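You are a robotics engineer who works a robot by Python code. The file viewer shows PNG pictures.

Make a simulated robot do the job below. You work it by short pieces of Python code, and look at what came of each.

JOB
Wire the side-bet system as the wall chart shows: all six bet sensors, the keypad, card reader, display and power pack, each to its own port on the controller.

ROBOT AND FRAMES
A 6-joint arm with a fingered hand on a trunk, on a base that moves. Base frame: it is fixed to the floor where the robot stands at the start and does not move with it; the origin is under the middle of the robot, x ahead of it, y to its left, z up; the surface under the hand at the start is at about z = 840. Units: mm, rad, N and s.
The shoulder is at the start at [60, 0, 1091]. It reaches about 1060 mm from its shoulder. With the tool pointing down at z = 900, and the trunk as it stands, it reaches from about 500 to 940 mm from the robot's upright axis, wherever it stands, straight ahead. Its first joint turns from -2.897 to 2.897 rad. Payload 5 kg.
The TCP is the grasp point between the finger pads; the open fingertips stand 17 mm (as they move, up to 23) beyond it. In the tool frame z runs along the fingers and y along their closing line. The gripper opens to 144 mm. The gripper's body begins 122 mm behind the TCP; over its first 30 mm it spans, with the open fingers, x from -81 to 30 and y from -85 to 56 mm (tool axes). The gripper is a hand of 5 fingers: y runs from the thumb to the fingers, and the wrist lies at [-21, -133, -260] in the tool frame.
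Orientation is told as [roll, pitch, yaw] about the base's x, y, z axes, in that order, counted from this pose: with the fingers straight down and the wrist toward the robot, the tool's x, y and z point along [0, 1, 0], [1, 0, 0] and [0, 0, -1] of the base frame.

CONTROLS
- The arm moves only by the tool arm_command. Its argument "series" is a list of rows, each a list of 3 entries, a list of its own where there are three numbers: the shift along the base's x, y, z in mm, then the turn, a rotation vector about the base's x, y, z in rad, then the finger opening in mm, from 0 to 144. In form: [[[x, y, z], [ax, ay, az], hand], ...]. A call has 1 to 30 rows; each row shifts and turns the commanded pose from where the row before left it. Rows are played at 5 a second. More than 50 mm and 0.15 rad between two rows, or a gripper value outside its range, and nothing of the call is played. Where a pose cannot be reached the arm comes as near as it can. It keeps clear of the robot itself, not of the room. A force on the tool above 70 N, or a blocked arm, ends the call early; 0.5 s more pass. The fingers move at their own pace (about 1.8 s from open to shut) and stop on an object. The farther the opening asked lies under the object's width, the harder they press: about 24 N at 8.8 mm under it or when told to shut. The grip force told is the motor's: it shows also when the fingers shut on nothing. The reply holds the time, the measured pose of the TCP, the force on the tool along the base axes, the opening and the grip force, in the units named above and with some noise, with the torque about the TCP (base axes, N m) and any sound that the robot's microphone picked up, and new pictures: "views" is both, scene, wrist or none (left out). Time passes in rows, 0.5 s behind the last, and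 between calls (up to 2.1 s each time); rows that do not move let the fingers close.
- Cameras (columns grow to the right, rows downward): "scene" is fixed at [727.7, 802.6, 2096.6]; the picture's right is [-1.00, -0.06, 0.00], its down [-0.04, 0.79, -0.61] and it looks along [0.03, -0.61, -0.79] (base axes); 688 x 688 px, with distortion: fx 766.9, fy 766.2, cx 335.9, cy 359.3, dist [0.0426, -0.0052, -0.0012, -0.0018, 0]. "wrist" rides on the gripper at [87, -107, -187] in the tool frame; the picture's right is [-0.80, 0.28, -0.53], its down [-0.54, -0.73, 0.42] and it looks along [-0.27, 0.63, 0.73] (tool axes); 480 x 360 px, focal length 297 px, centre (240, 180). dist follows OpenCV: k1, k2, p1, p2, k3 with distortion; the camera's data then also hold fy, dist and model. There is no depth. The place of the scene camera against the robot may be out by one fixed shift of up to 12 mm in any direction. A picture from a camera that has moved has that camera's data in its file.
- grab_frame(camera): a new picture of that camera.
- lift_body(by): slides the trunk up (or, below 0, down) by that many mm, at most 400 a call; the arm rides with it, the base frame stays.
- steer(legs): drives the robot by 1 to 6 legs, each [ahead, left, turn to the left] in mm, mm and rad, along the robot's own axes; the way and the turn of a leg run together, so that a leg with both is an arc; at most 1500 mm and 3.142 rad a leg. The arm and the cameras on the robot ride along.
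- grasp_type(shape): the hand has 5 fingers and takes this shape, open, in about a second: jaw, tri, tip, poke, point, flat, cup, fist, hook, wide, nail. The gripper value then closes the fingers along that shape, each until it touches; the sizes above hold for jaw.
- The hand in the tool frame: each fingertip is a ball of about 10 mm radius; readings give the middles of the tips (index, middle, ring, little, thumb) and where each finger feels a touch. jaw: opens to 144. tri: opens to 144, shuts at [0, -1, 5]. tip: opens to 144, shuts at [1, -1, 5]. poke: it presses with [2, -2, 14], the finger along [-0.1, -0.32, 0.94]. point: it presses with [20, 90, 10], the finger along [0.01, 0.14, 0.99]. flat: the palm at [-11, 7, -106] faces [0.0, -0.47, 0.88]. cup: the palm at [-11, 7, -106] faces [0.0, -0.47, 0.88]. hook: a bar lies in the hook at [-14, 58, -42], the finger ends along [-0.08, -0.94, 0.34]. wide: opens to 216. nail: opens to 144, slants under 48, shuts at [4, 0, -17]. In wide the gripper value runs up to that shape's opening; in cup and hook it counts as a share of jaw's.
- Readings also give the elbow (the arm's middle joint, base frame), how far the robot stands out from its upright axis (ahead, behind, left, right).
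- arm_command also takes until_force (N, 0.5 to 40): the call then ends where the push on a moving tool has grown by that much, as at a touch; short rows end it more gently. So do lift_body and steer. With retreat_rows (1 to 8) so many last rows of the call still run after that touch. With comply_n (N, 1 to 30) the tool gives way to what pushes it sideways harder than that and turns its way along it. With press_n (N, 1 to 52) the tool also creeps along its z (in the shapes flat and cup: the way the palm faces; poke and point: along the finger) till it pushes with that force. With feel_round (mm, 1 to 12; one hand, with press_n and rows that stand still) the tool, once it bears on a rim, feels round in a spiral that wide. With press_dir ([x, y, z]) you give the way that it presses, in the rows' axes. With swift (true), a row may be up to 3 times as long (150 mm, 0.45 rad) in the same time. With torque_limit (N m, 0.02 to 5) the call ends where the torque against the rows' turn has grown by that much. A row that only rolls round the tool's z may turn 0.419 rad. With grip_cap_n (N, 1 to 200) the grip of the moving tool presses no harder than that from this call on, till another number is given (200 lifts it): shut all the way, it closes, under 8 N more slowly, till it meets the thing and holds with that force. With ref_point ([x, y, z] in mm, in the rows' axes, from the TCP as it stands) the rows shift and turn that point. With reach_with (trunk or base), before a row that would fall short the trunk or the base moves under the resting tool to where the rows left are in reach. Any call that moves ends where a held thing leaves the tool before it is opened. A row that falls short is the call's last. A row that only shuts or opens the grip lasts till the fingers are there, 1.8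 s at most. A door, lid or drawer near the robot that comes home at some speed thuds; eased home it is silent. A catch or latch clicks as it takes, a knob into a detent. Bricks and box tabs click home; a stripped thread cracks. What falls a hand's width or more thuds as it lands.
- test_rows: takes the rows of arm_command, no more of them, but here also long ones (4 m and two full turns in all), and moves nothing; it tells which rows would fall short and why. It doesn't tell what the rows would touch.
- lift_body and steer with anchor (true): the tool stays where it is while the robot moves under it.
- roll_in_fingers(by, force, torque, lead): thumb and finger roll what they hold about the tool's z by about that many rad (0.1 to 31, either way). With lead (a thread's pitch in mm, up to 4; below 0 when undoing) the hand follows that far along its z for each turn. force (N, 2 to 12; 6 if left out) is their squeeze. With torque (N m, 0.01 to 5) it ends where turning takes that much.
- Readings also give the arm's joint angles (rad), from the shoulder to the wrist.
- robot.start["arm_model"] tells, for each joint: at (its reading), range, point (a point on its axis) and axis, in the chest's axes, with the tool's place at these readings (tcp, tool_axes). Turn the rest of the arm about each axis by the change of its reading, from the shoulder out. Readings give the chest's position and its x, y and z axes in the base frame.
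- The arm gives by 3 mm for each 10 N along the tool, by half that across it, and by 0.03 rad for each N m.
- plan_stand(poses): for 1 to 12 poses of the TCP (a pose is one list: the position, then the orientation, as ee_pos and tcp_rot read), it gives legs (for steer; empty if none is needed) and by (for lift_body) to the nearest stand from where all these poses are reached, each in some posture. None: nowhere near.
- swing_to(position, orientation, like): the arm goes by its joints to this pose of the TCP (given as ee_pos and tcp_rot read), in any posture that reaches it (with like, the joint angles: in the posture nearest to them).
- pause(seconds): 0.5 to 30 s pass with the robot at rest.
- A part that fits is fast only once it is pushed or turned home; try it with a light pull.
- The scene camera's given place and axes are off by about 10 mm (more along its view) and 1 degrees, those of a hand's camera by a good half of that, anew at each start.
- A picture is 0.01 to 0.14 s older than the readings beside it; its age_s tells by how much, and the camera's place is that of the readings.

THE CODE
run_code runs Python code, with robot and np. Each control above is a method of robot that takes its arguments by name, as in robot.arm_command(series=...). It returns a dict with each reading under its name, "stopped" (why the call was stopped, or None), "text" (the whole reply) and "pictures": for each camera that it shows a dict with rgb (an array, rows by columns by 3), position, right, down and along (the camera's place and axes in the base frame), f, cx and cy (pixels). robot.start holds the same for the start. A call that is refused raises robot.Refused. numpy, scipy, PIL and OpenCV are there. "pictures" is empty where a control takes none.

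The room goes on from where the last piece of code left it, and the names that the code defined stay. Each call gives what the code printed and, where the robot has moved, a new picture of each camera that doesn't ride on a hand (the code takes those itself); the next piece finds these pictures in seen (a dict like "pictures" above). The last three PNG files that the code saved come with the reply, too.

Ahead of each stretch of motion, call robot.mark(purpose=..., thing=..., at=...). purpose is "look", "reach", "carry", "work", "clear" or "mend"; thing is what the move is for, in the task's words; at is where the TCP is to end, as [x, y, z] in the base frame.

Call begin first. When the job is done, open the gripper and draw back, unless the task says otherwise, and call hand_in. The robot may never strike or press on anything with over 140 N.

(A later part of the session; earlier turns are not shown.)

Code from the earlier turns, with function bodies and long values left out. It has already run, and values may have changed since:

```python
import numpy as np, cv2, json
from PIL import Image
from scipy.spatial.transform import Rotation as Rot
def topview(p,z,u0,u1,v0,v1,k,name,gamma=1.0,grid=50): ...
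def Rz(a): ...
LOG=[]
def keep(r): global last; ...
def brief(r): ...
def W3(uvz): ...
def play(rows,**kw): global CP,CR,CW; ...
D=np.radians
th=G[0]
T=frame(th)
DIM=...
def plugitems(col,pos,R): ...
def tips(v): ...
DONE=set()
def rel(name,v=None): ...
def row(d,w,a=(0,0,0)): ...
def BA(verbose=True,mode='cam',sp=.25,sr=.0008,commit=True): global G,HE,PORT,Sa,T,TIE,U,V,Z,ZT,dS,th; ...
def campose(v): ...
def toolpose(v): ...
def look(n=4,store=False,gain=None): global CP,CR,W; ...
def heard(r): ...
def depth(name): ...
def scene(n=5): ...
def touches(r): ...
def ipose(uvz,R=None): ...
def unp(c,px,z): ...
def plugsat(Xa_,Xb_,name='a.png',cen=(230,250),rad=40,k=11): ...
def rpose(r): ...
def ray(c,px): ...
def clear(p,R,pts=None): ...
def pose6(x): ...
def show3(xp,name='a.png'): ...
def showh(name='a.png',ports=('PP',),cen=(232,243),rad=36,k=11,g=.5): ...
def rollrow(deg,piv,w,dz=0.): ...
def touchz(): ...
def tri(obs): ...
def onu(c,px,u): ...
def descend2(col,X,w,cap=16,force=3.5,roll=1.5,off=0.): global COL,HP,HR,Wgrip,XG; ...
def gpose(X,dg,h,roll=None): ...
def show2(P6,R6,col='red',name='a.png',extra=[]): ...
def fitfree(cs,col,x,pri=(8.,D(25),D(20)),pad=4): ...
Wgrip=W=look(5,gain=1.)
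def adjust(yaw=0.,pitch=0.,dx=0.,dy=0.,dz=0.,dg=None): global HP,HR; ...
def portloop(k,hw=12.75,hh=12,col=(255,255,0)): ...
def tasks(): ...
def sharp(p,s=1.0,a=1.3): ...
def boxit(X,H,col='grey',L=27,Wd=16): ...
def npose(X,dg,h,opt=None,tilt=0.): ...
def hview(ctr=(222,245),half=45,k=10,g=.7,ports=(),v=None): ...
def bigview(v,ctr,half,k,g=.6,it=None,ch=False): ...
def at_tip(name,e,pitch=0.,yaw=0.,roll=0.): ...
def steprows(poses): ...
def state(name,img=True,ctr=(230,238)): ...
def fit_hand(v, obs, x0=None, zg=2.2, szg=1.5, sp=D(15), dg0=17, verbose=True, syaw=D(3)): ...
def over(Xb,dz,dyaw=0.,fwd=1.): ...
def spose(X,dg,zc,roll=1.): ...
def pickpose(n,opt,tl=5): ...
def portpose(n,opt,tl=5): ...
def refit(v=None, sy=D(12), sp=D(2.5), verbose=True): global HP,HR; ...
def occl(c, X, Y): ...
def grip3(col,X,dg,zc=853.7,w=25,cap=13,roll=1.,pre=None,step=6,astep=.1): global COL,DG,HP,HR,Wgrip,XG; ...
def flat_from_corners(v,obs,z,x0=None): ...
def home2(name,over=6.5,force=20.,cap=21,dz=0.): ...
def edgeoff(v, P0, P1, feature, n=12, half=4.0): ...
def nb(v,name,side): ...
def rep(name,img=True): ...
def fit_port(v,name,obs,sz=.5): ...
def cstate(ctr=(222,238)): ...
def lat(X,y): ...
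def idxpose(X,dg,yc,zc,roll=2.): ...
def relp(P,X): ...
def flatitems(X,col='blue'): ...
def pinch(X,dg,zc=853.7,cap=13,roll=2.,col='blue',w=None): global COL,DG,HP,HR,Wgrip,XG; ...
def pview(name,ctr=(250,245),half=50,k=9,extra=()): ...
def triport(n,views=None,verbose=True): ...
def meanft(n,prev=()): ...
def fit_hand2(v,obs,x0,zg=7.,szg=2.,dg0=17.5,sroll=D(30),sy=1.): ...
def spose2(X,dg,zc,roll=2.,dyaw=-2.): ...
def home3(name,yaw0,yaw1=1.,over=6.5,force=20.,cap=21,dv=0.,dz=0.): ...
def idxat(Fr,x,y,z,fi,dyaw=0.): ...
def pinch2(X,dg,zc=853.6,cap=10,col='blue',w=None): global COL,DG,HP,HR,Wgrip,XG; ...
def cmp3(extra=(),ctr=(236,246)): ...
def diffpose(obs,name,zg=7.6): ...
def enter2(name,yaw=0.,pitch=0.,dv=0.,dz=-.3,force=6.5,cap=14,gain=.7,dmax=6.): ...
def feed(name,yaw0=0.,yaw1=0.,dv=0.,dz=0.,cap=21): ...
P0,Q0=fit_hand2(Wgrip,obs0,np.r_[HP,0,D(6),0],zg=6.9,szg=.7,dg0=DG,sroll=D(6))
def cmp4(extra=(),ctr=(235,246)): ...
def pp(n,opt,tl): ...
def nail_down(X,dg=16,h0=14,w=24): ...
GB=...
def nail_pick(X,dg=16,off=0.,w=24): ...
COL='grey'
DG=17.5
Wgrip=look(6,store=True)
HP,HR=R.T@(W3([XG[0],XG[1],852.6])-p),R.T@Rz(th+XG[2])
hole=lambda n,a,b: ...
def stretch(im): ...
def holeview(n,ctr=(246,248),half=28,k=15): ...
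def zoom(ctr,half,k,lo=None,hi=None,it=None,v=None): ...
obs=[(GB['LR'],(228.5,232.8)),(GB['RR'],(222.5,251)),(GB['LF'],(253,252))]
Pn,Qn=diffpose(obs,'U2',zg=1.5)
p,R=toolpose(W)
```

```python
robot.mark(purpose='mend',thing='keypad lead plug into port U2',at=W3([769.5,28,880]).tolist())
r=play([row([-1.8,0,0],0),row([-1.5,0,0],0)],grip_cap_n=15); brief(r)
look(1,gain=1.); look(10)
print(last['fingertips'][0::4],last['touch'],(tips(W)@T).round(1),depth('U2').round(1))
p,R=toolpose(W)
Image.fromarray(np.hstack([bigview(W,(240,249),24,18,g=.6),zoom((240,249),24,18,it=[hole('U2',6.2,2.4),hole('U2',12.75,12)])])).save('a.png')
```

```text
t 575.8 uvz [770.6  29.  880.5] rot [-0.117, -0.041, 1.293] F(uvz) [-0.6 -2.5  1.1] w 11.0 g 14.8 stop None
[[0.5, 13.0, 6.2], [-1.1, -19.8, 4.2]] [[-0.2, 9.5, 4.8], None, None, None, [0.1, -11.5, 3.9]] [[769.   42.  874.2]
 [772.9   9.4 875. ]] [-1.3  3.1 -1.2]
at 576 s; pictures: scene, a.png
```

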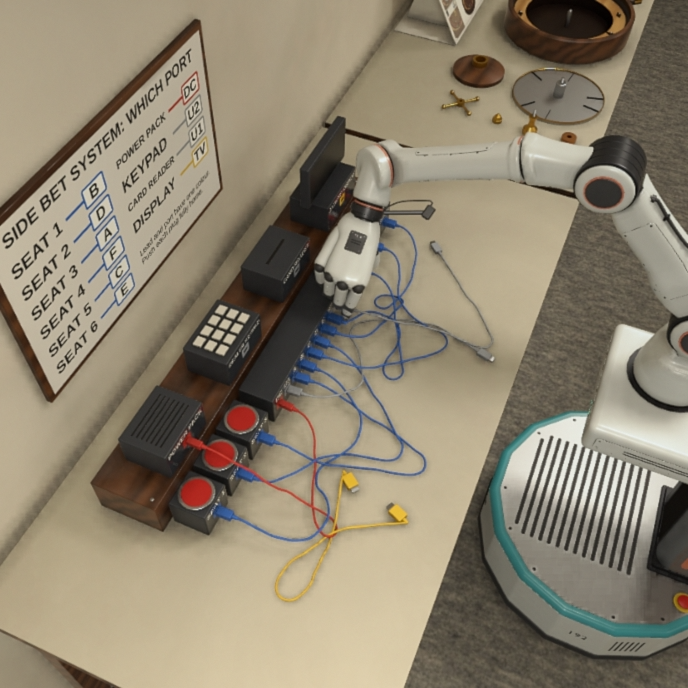

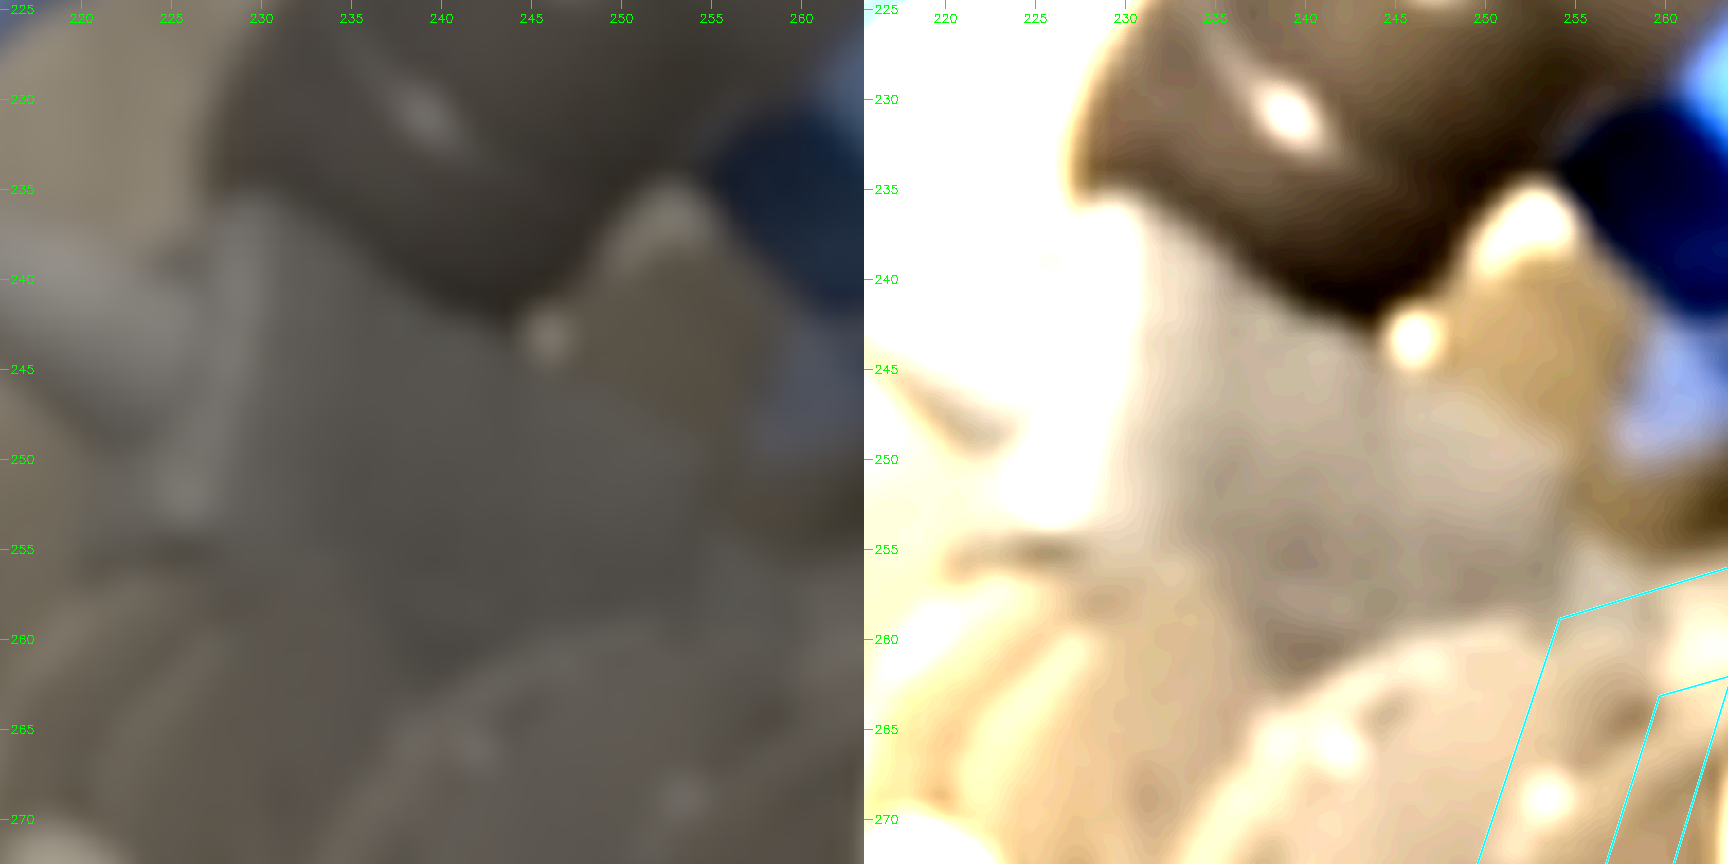

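```python
look(16)
obs=[(GB['LR'],(229.0,234.8)),(GB['RR'],(225.3,253.6)),(GB['LF'],(255,249.6))]
P,Q=fit_hand2(W,obs,np.r_[HP,0,D(6),0],zg=1.5,szg=.7,dg0=DG,sroll=D(6))
p,R=toolpose(W)
print('abs ',((p+R@(P+Q[:,0]*DIM[COL]['tl'])-PORT['U2'])@T).round(1),np.degrees(Rot.from_matrix(Rz(-th)@R@Q).as_rotvec()).round(1))
it=plugitems(COL,p+R@P,R@Q)+[hole('U2',6.2,2.4),hole('U2',12.75,12)]
def lz(v,ctr,half,k,lo,hi,it=None):
    return zoom(ctr,half,k,lo,hi,it,v)
g=bigview(W,(254,256),13,32,g=1.).astype(float); print(np.percentile(g,[2,20,50,80,98]))
Image.fromarray(np.hstack([lz(W,(254,256),13,32,20,75),lz(W,(254,256),13,32,20,75,it)])).save('a.png')
Image.fromarray(np.hstack([lz(W,(242,250),24,18,15,85),lz(W,(242,250),24,18,15,85,it)])).save('b.png')
```

```text
HP [-17.4  -0.2   8.4] yaw,pitch,roll [ 6.2  6.1 -2.3] +- [1.  1.8 2.7] [0.5 0.5 0.8] res [ 0.4  0.7 -0.3 -0.3 -0.1 -0.2  0.3 -0.2  0.1  0.  -0.4]
abs  [-1.8  3.4  0.2] [-0.7 -1.  10.6]
[22. 34. 39. 46. 62.]
at 576 s; pictures: a.png, b.png
```

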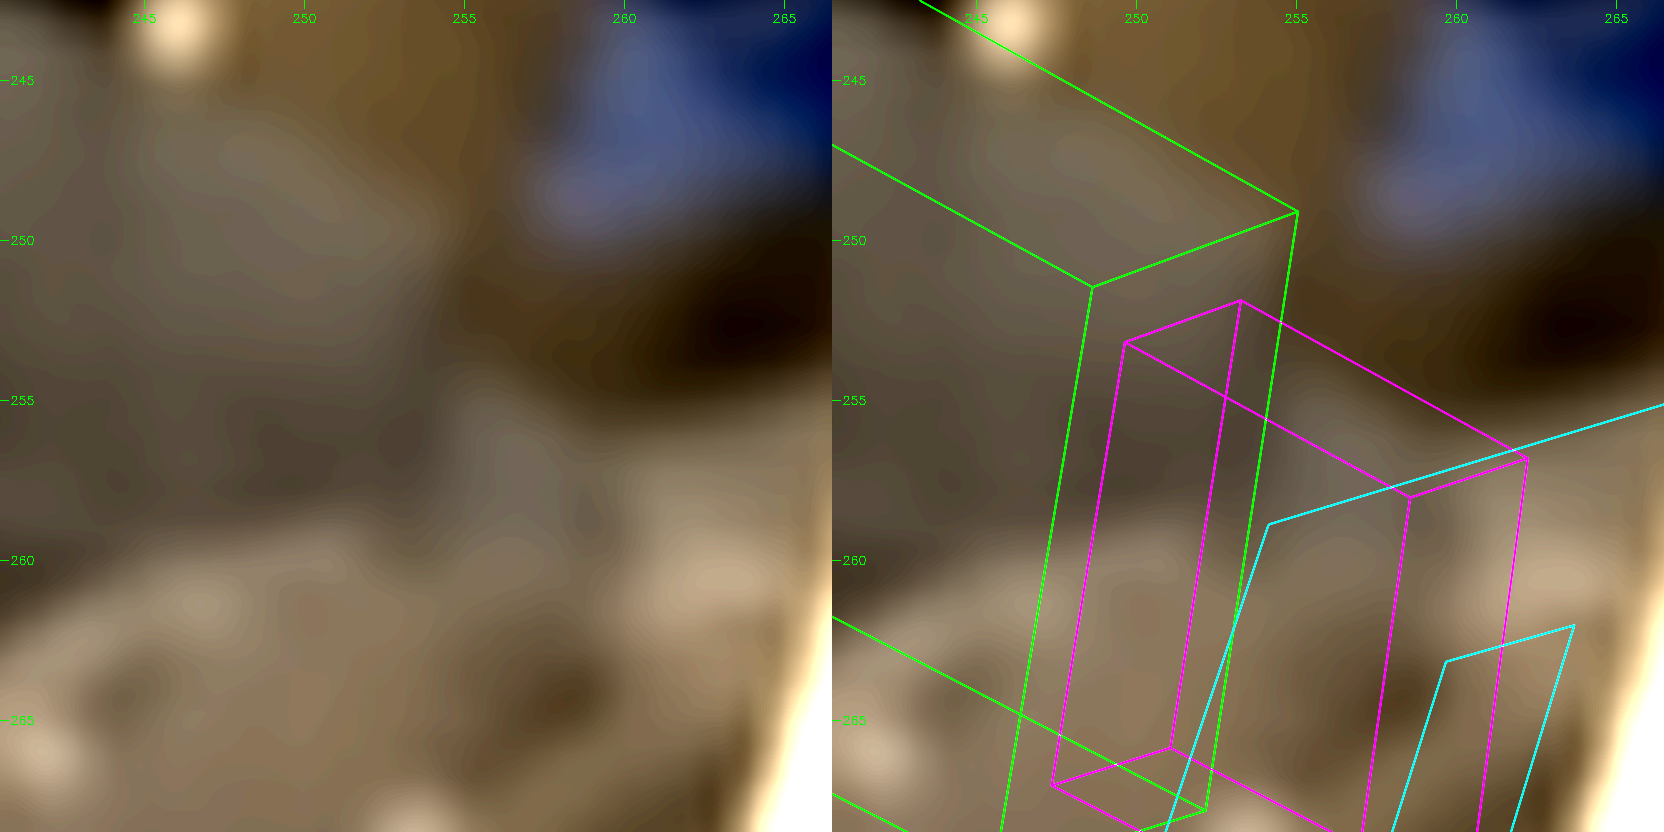

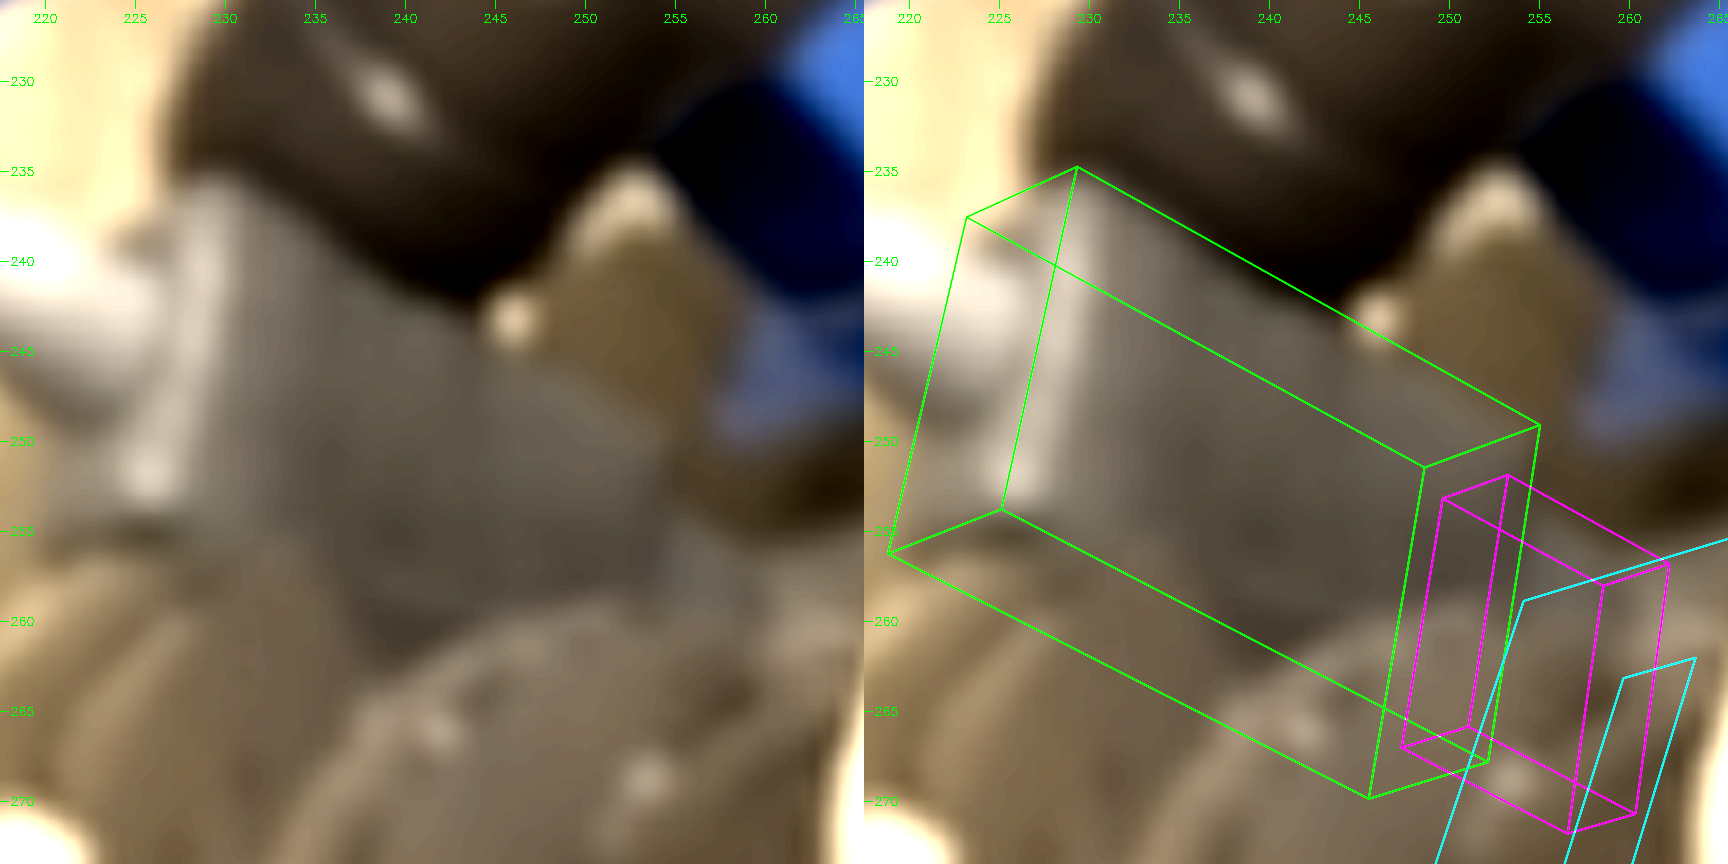

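```python
print(Wgrip['read']['time'],Wgrip['read']['fingertips'][0::4])
pg,Rg=toolpose(Wgrip)
def au(v,ctr,half,k,it=None,plo=1,phi=90):
    g=bigview(v,ctr,half,k,g=1.).astype(float)[30:,40:].mean(2); lo,hi=np.percentile(g,[plo,phi])
    return zoom(ctr,half,k,lo*.7,hi*1.25,it,v)
c0=(242,250)
Image.fromarray(np.vstack([np.hstack([au(Wgrip,c0,24,17),au(W,c0,24,17)]),np.hstack([au(Wgrip,c0,24,17,plugitems(COL,pg+Rg@HP,Rg@HR)),au(W,c0,24,17,plugitems(COL,p+R@HP,R@HR))])])).save('a.png')
```

```text
565.3 [[1.2, 12.9, 6.1], [0.2, -20.1, 4.3]]
at 576 s; pictures: a.png
```

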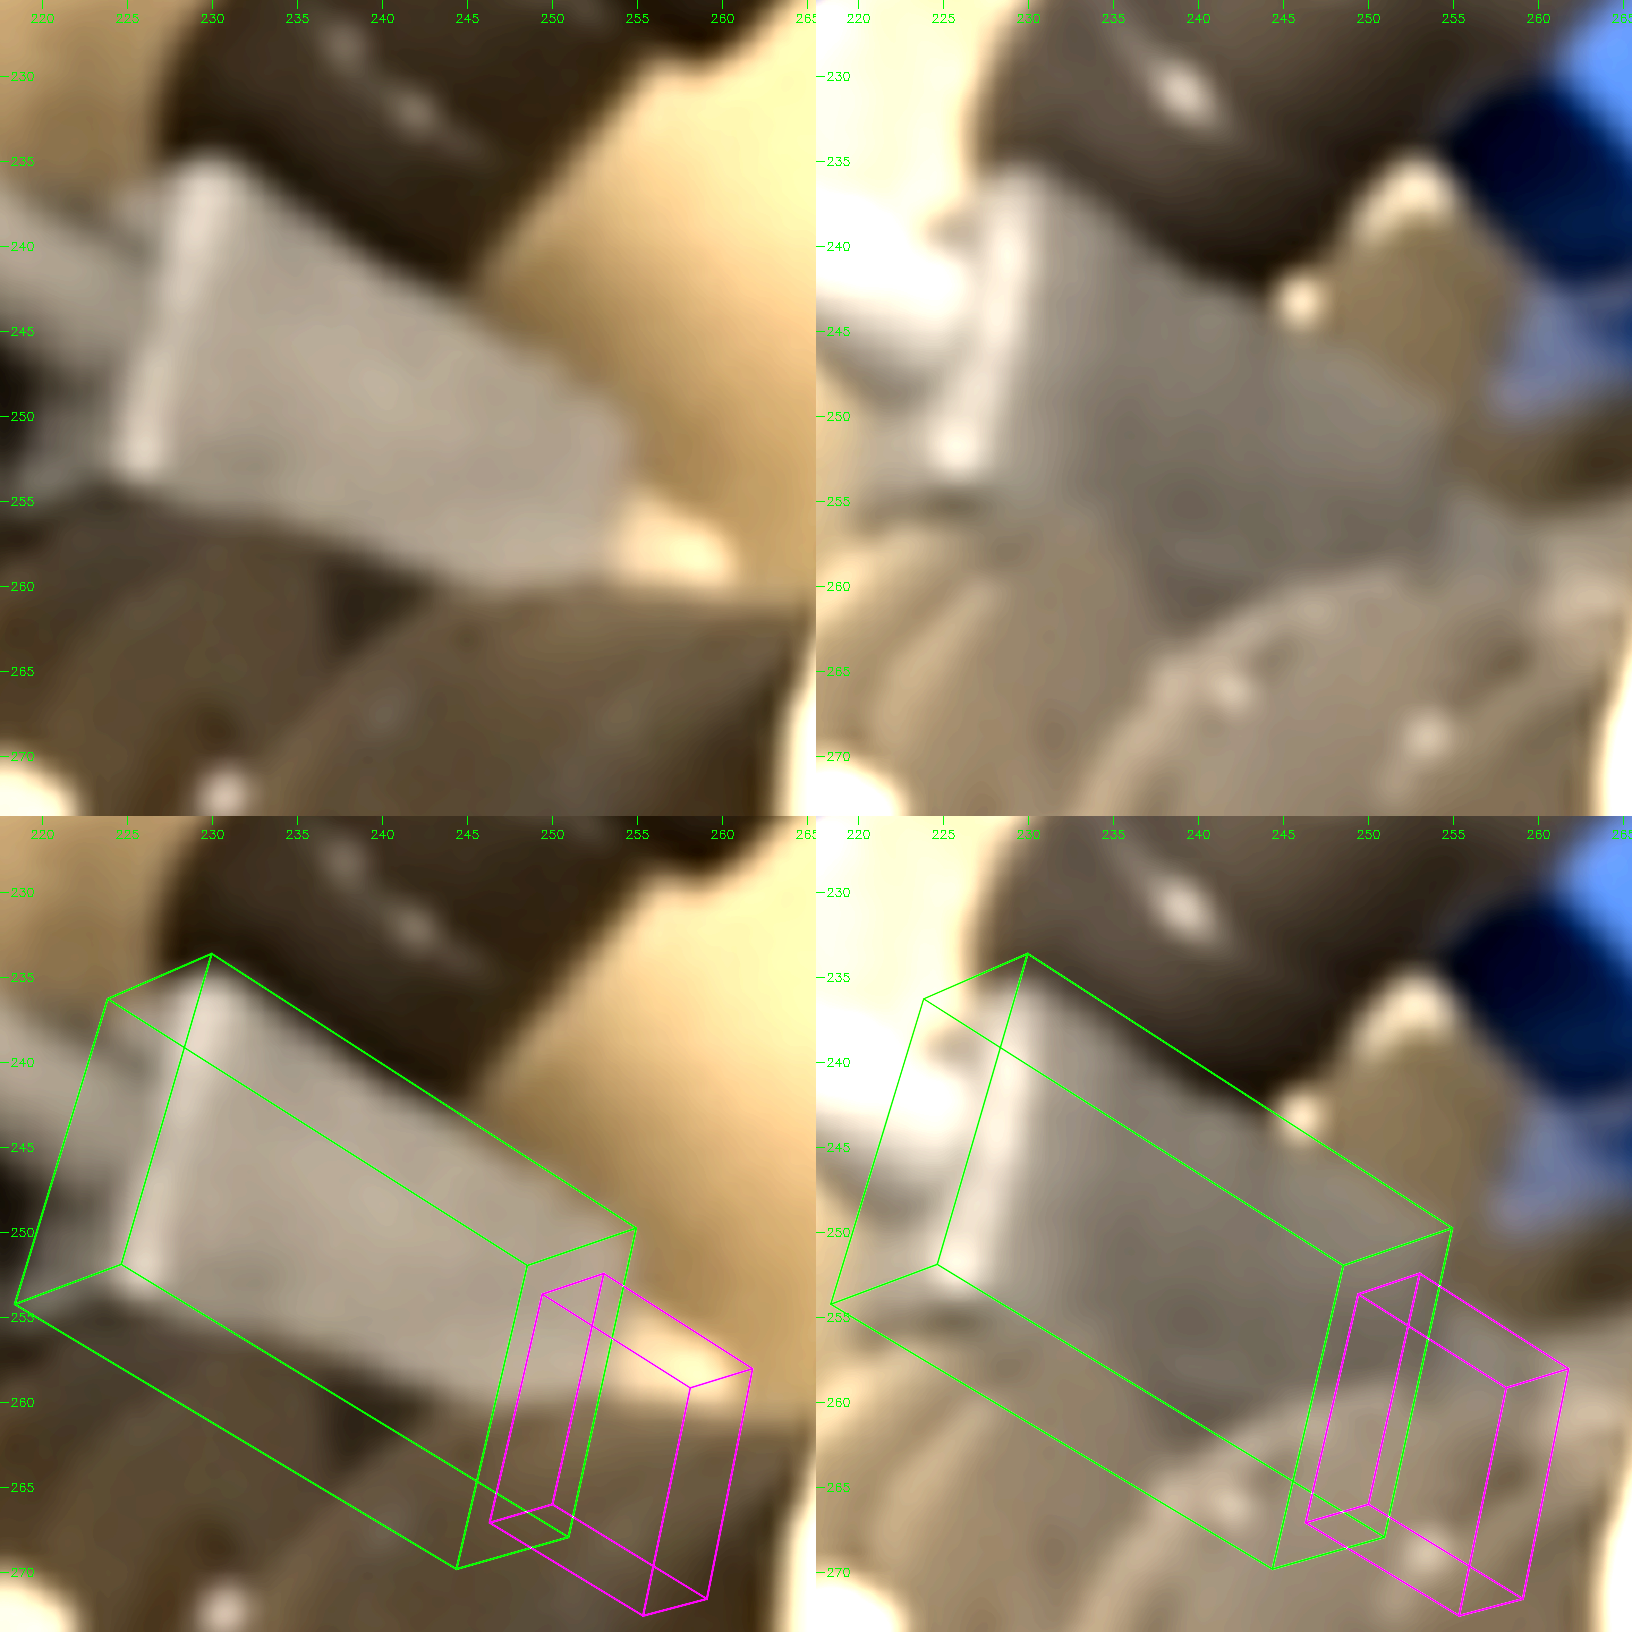

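```python
adjust(yaw=2.0,dy=-1.2)
print(depth('U2').round(1))
r=play([row([0,-1.2,1.4],0)],grip_cap_n=15); brief(r)
look(1,gain=None); look(6)
print(last['fingertips'][0::4],last['touch'],(tips(W)@T).round(1)); rel('U2',W); print(((campose(W)[0])@T).round(1),(CP@T).round(1))
p,R=toolpose(W)
Image.fromarray(np.hstack([au(W,c0,24,17),au(W,c0,24,17,plugitems(COL,p+R@HP,R@HR)+[hole('U2',6.2,2.4),hole('U2',12.75,12)])])).save('a.png')
```

```text
[-1.3  2.9 -1.2]
t 576.3 uvz [770.1  28.8 881.6] rot [-0.117, -0.04, 1.293] F(uvz) [ 0.6 -0.8  0.7] w 11.0 g 14.7 stop None
[[0.5, 13.0, 6.2], [-1.4, -19.0, 4.3]] [[1.2, 5.2, 5.4], None, None, None, [-0.4, -11.4, 3.9]] [[769.3  41.2 875.5]
 [773.5   9.3 876.4]]
tip-port uvz [-1.    1.99  0.08] roll,pitch,yaw [-0.   -0.48  9.06]
[770.1  27.1 880.8] [769.8  27.6 881.3]
at 576 s; pictures: scene, a.png
```

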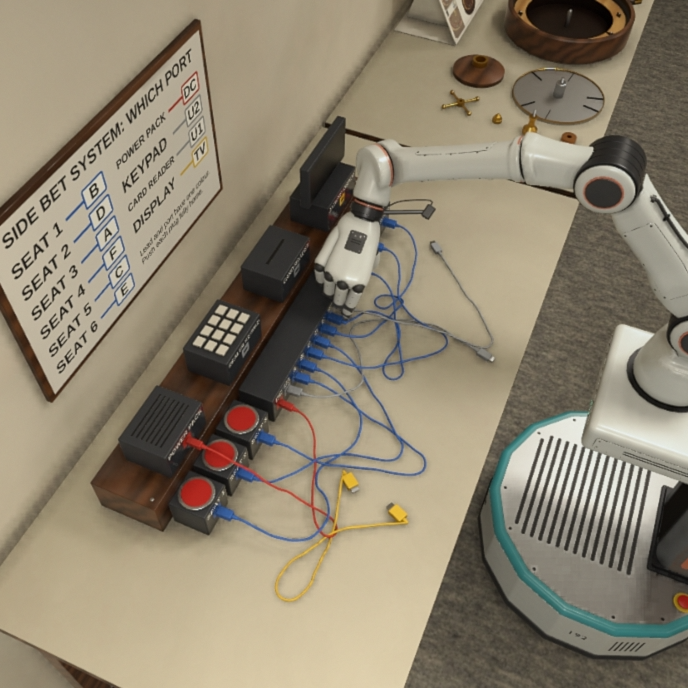

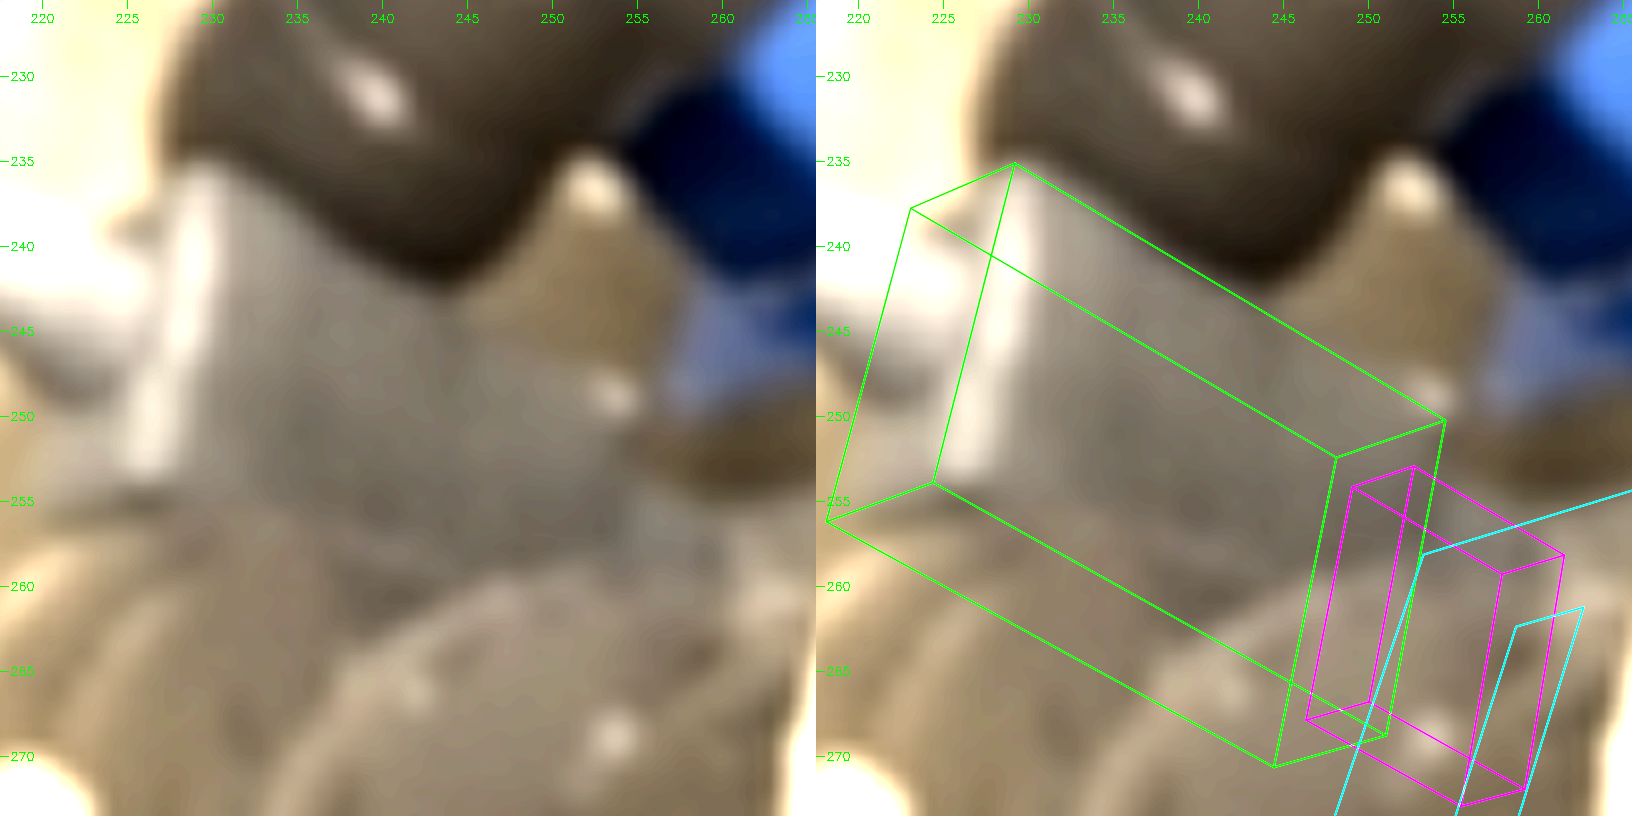

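```python
robot.mark(purpose='work',thing='keypad lead plug into port U2',at=W3([777,26,881.5]).tolist())
r=play([row([0.3,-1.1,0],0),row([1.4,-.4,0],0),row([1.6,-.3,0],0),row([1.8,0,0],0),row([1.8,0,0],0)],until_force=7,grip_cap_n=17); brief(r)
look(1,gain=1.); look(6)
print(last['fingertips'][0::4],last['touch'],(tips(W)@T).round(1)); rel('U2',W); print(((campose(W)[0])@T).round(1),(CP@T).round(1),(np.array(r['torque'])@T).round(2))
p,R=toolpose(W)
Image.fromarray(np.hstack([au(W,c0,24,17),au(W,c0,24,17,plugitems(COL,p+R@HP,R@HR)+[hole('U2',6.2,2.4),hole('U2',12.75,12)])])).save('a.png')
```

```text
t 577.6 uvz [774.3  27.3 880. ] rot [-0.109, -0.043, 1.292] F(uvz) [-5.9  1.2  0. ] w 11.6 g 17.0 stop None
[[0.5, 13.0, 6.2], [-0.3, -19.7, 4.2]] [[0.8, 5.7, 5.3], None, None, None, [1.5, -11.0, 4.1]] [[773.5  39.9 874.1]
 [776.6   7.3 874.8]]
tip-port uvz [ 3.14  0.78 -1.51] roll,pitch,yaw [ 0.16 -0.07  9.07]
[774.3  26.1 879.6] [774.3  26.7 879.8] [0.   0.04 0.03]
at 578 s; pictures: scene, a.png
```

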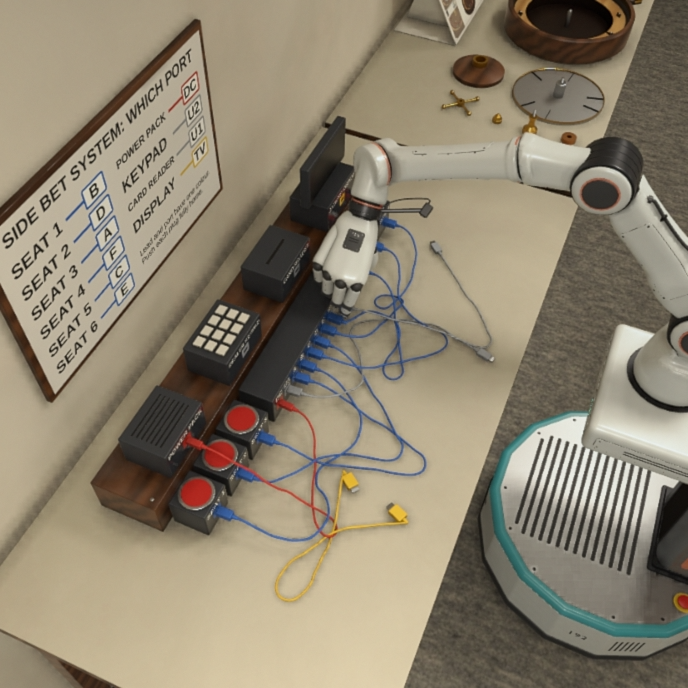

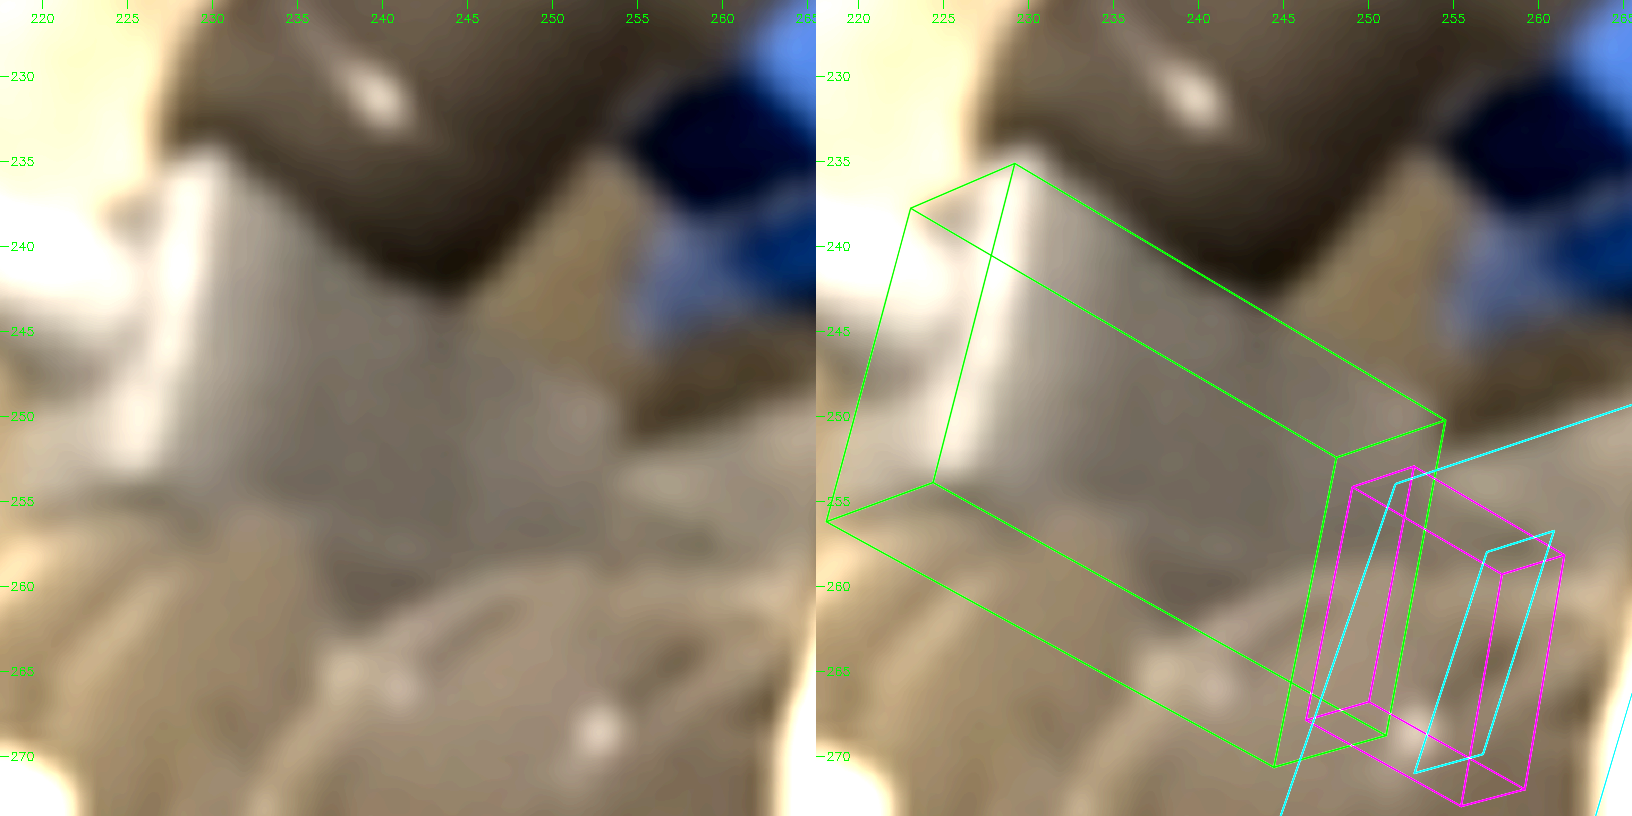

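```python
e=depth('U2')
ps=[at_tip('U2',[e[0]+2.5,0.7,-.6],yaw=8),at_tip('U2',[e[0]+4.5,0.6,-.2],yaw=6.8),at_tip('U2',[e[0]+6,0.5,0],yaw=5.8)]
r=play(steprows(ps),until_force=6,grip_cap_n=19); brief(r); print(heard(r))
look(1,gain=1.); look(6)
print(last['fingertips'][0::4],last['touch'],(tips(W)@T).round(1)); rel('U2',W); print(((campose(W)[0])@T).round(1),(CP@T).round(1),(np.array(r['torque'])@T).round(2))
p,R=toolpose(W)
Image.fromarray(np.hstack([au(W,c0,24,17),au(W,c0,24,17,plugitems(COL,p+R@HP,R@HR)+[hole('U2',6.2,2.4),hole('U2',12.75,12)])])).save('a.png')
```

```text
t 579.0 uvz [778.1  27.9 881. ] rot [-0.11, -0.04, 1.254] F(uvz) [-4.9  1.1  0.9] w 11.9 g 19.4 stop stopped in row 3: the force on the tool changed by as much as was asked; the commanded pose now lies on the row's line, as far along as the tool got
[]
[[2.0, 13.6, 5.8], [0.8, -19.4, 3.5]] [[0.6, 7.3, 4.8], None, None, None, [0.2, -11.1, 2.8]] [[775.5  42.  876.2]
 [777.7   9.  877.3]]
tip-port uvz [6.31 1.14 0.33] roll,pitch,yaw [ 0.02 -0.07  6.84]
[776.7  28.5 882.3] [777.4  28.2 881.7] [0.04 0.06 0.07]
at 579 s; pictures: scene, a.png
```

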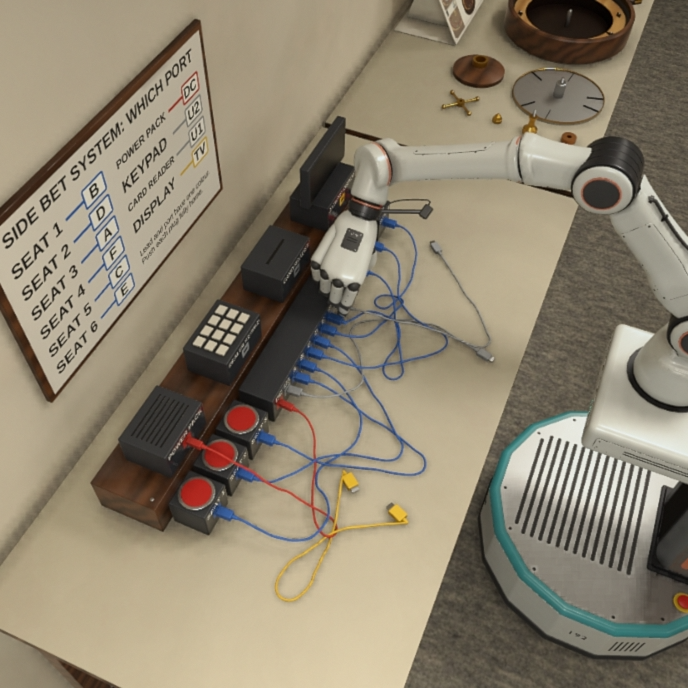

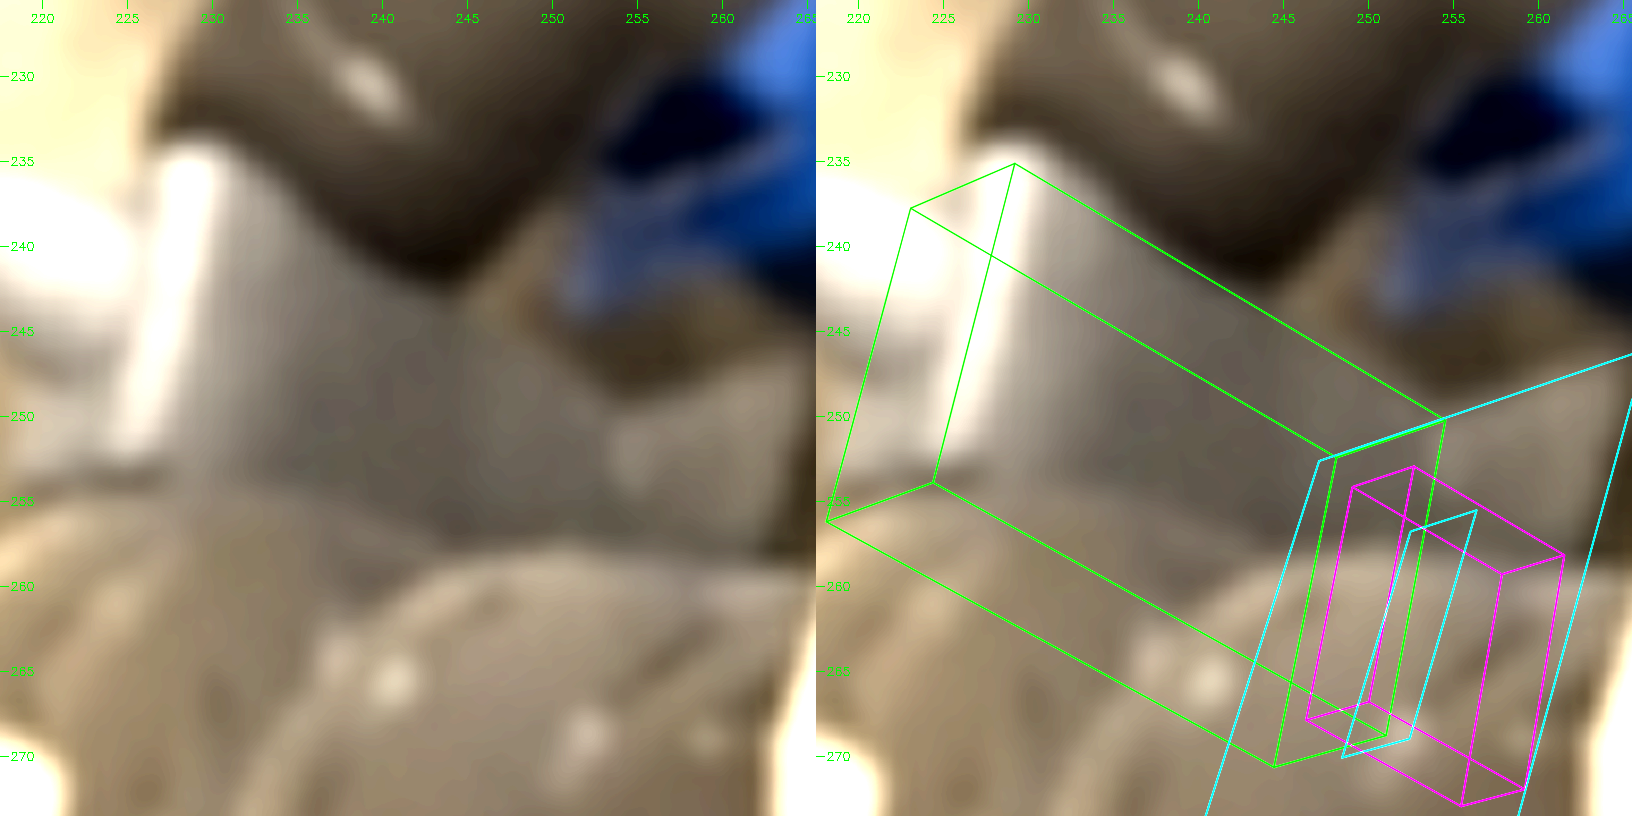

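```python
r,e=home3('U2',6.5,4.0,dv=0.6,dz=0.2,over=5.5); print(DONE)
p,R=toolpose(W)
Image.fromarray(np.hstack([au(W,c0,24,17),au(W,c0,24,17,plugitems(COL,p+R@HP,R@HR)+[hole('U2',6.2,2.4),hole('U2',12.75,12)])])).save('a.png')
```

```text
t 580.1 uvz [781.9  29.7 882.6] rot [-0.102, -0.044, 1.205] F(uvz) [-15.5   0.    1.6] w 11.9 g 20.9 stop None
depth [10.1  0.5  0.8] ['heard: snap'] [[2.0, 11.9, 5.9], [0.8, -19.4, 3.5]] [array([779.9,  39.2, 877.1]), array([779.7,  18.4, 876.9])]
{'S1', 'B', 'S3', 'U1', 'DC', 'D', 'PP', 'S6', 'C', 'S4', 'F', 'U2', 'A', 'S5', 'S2', 'E'}
at 580 s; pictures: scene, a.png
```

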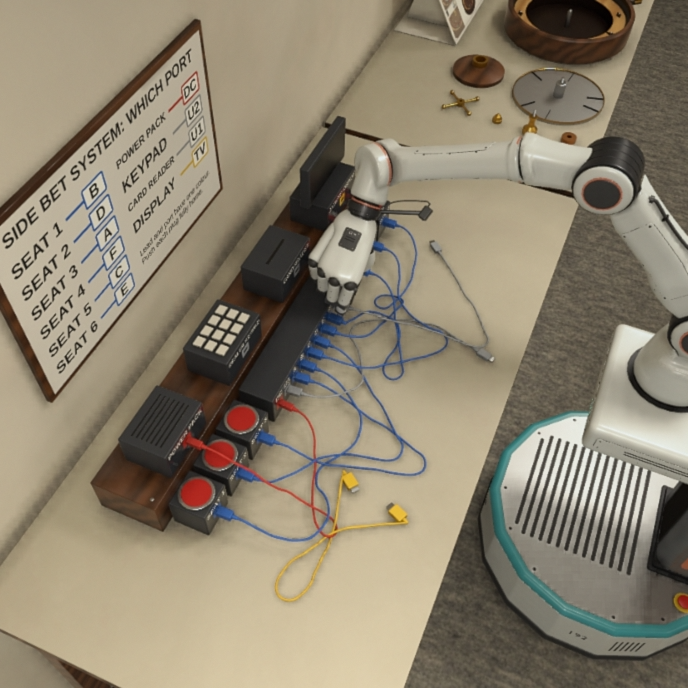

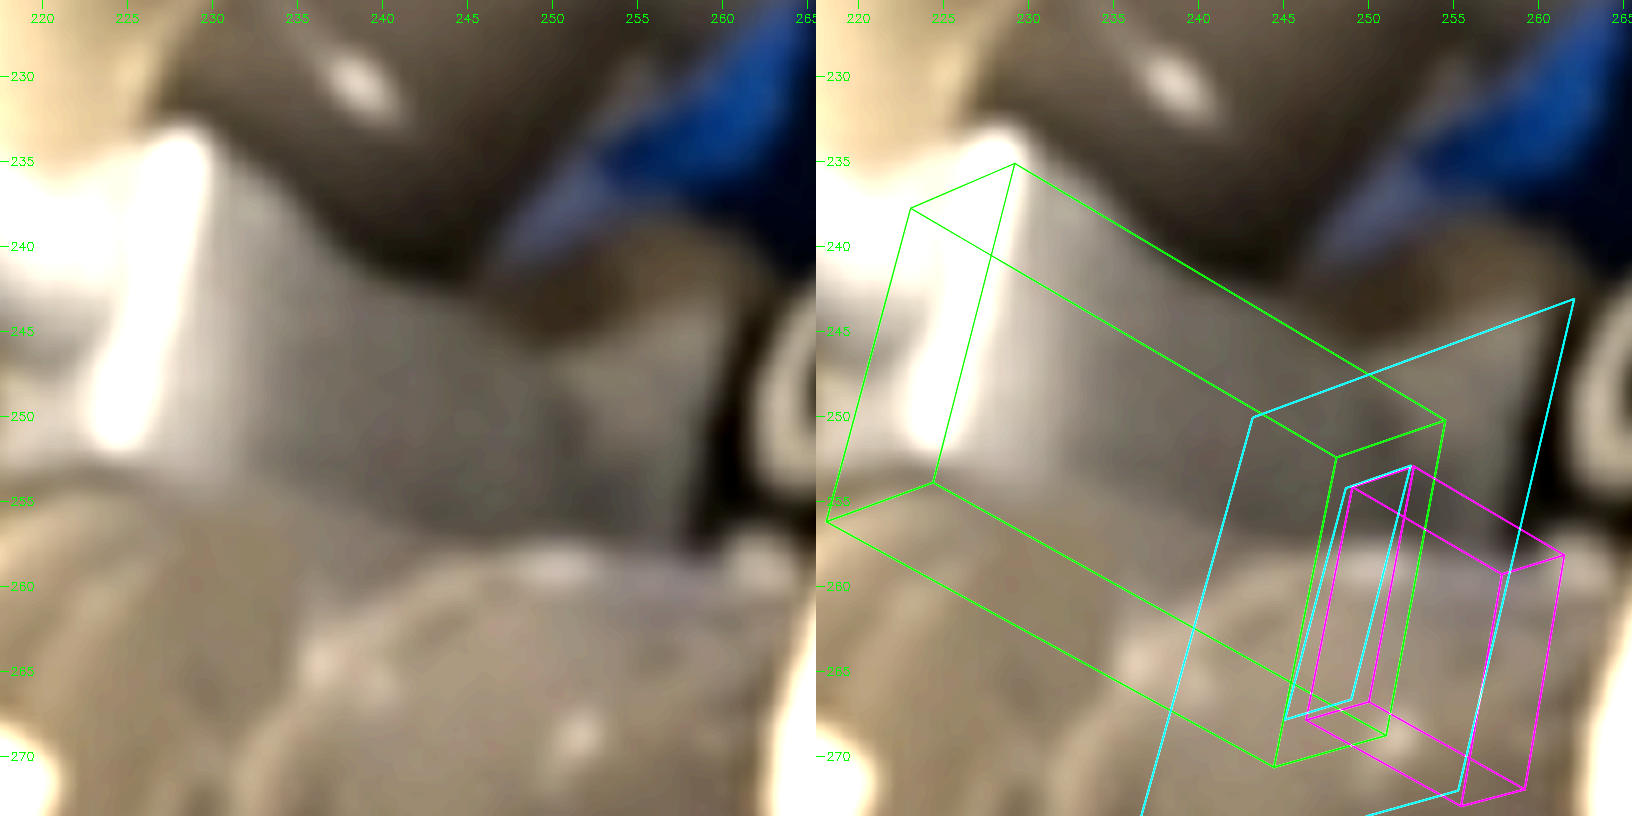

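```python
SC=scene(8)
topview(SC,845,380,900,-350,700,1.6,'a.png',grid=50)
```

```text
at 580 s; pictures: a.png
```

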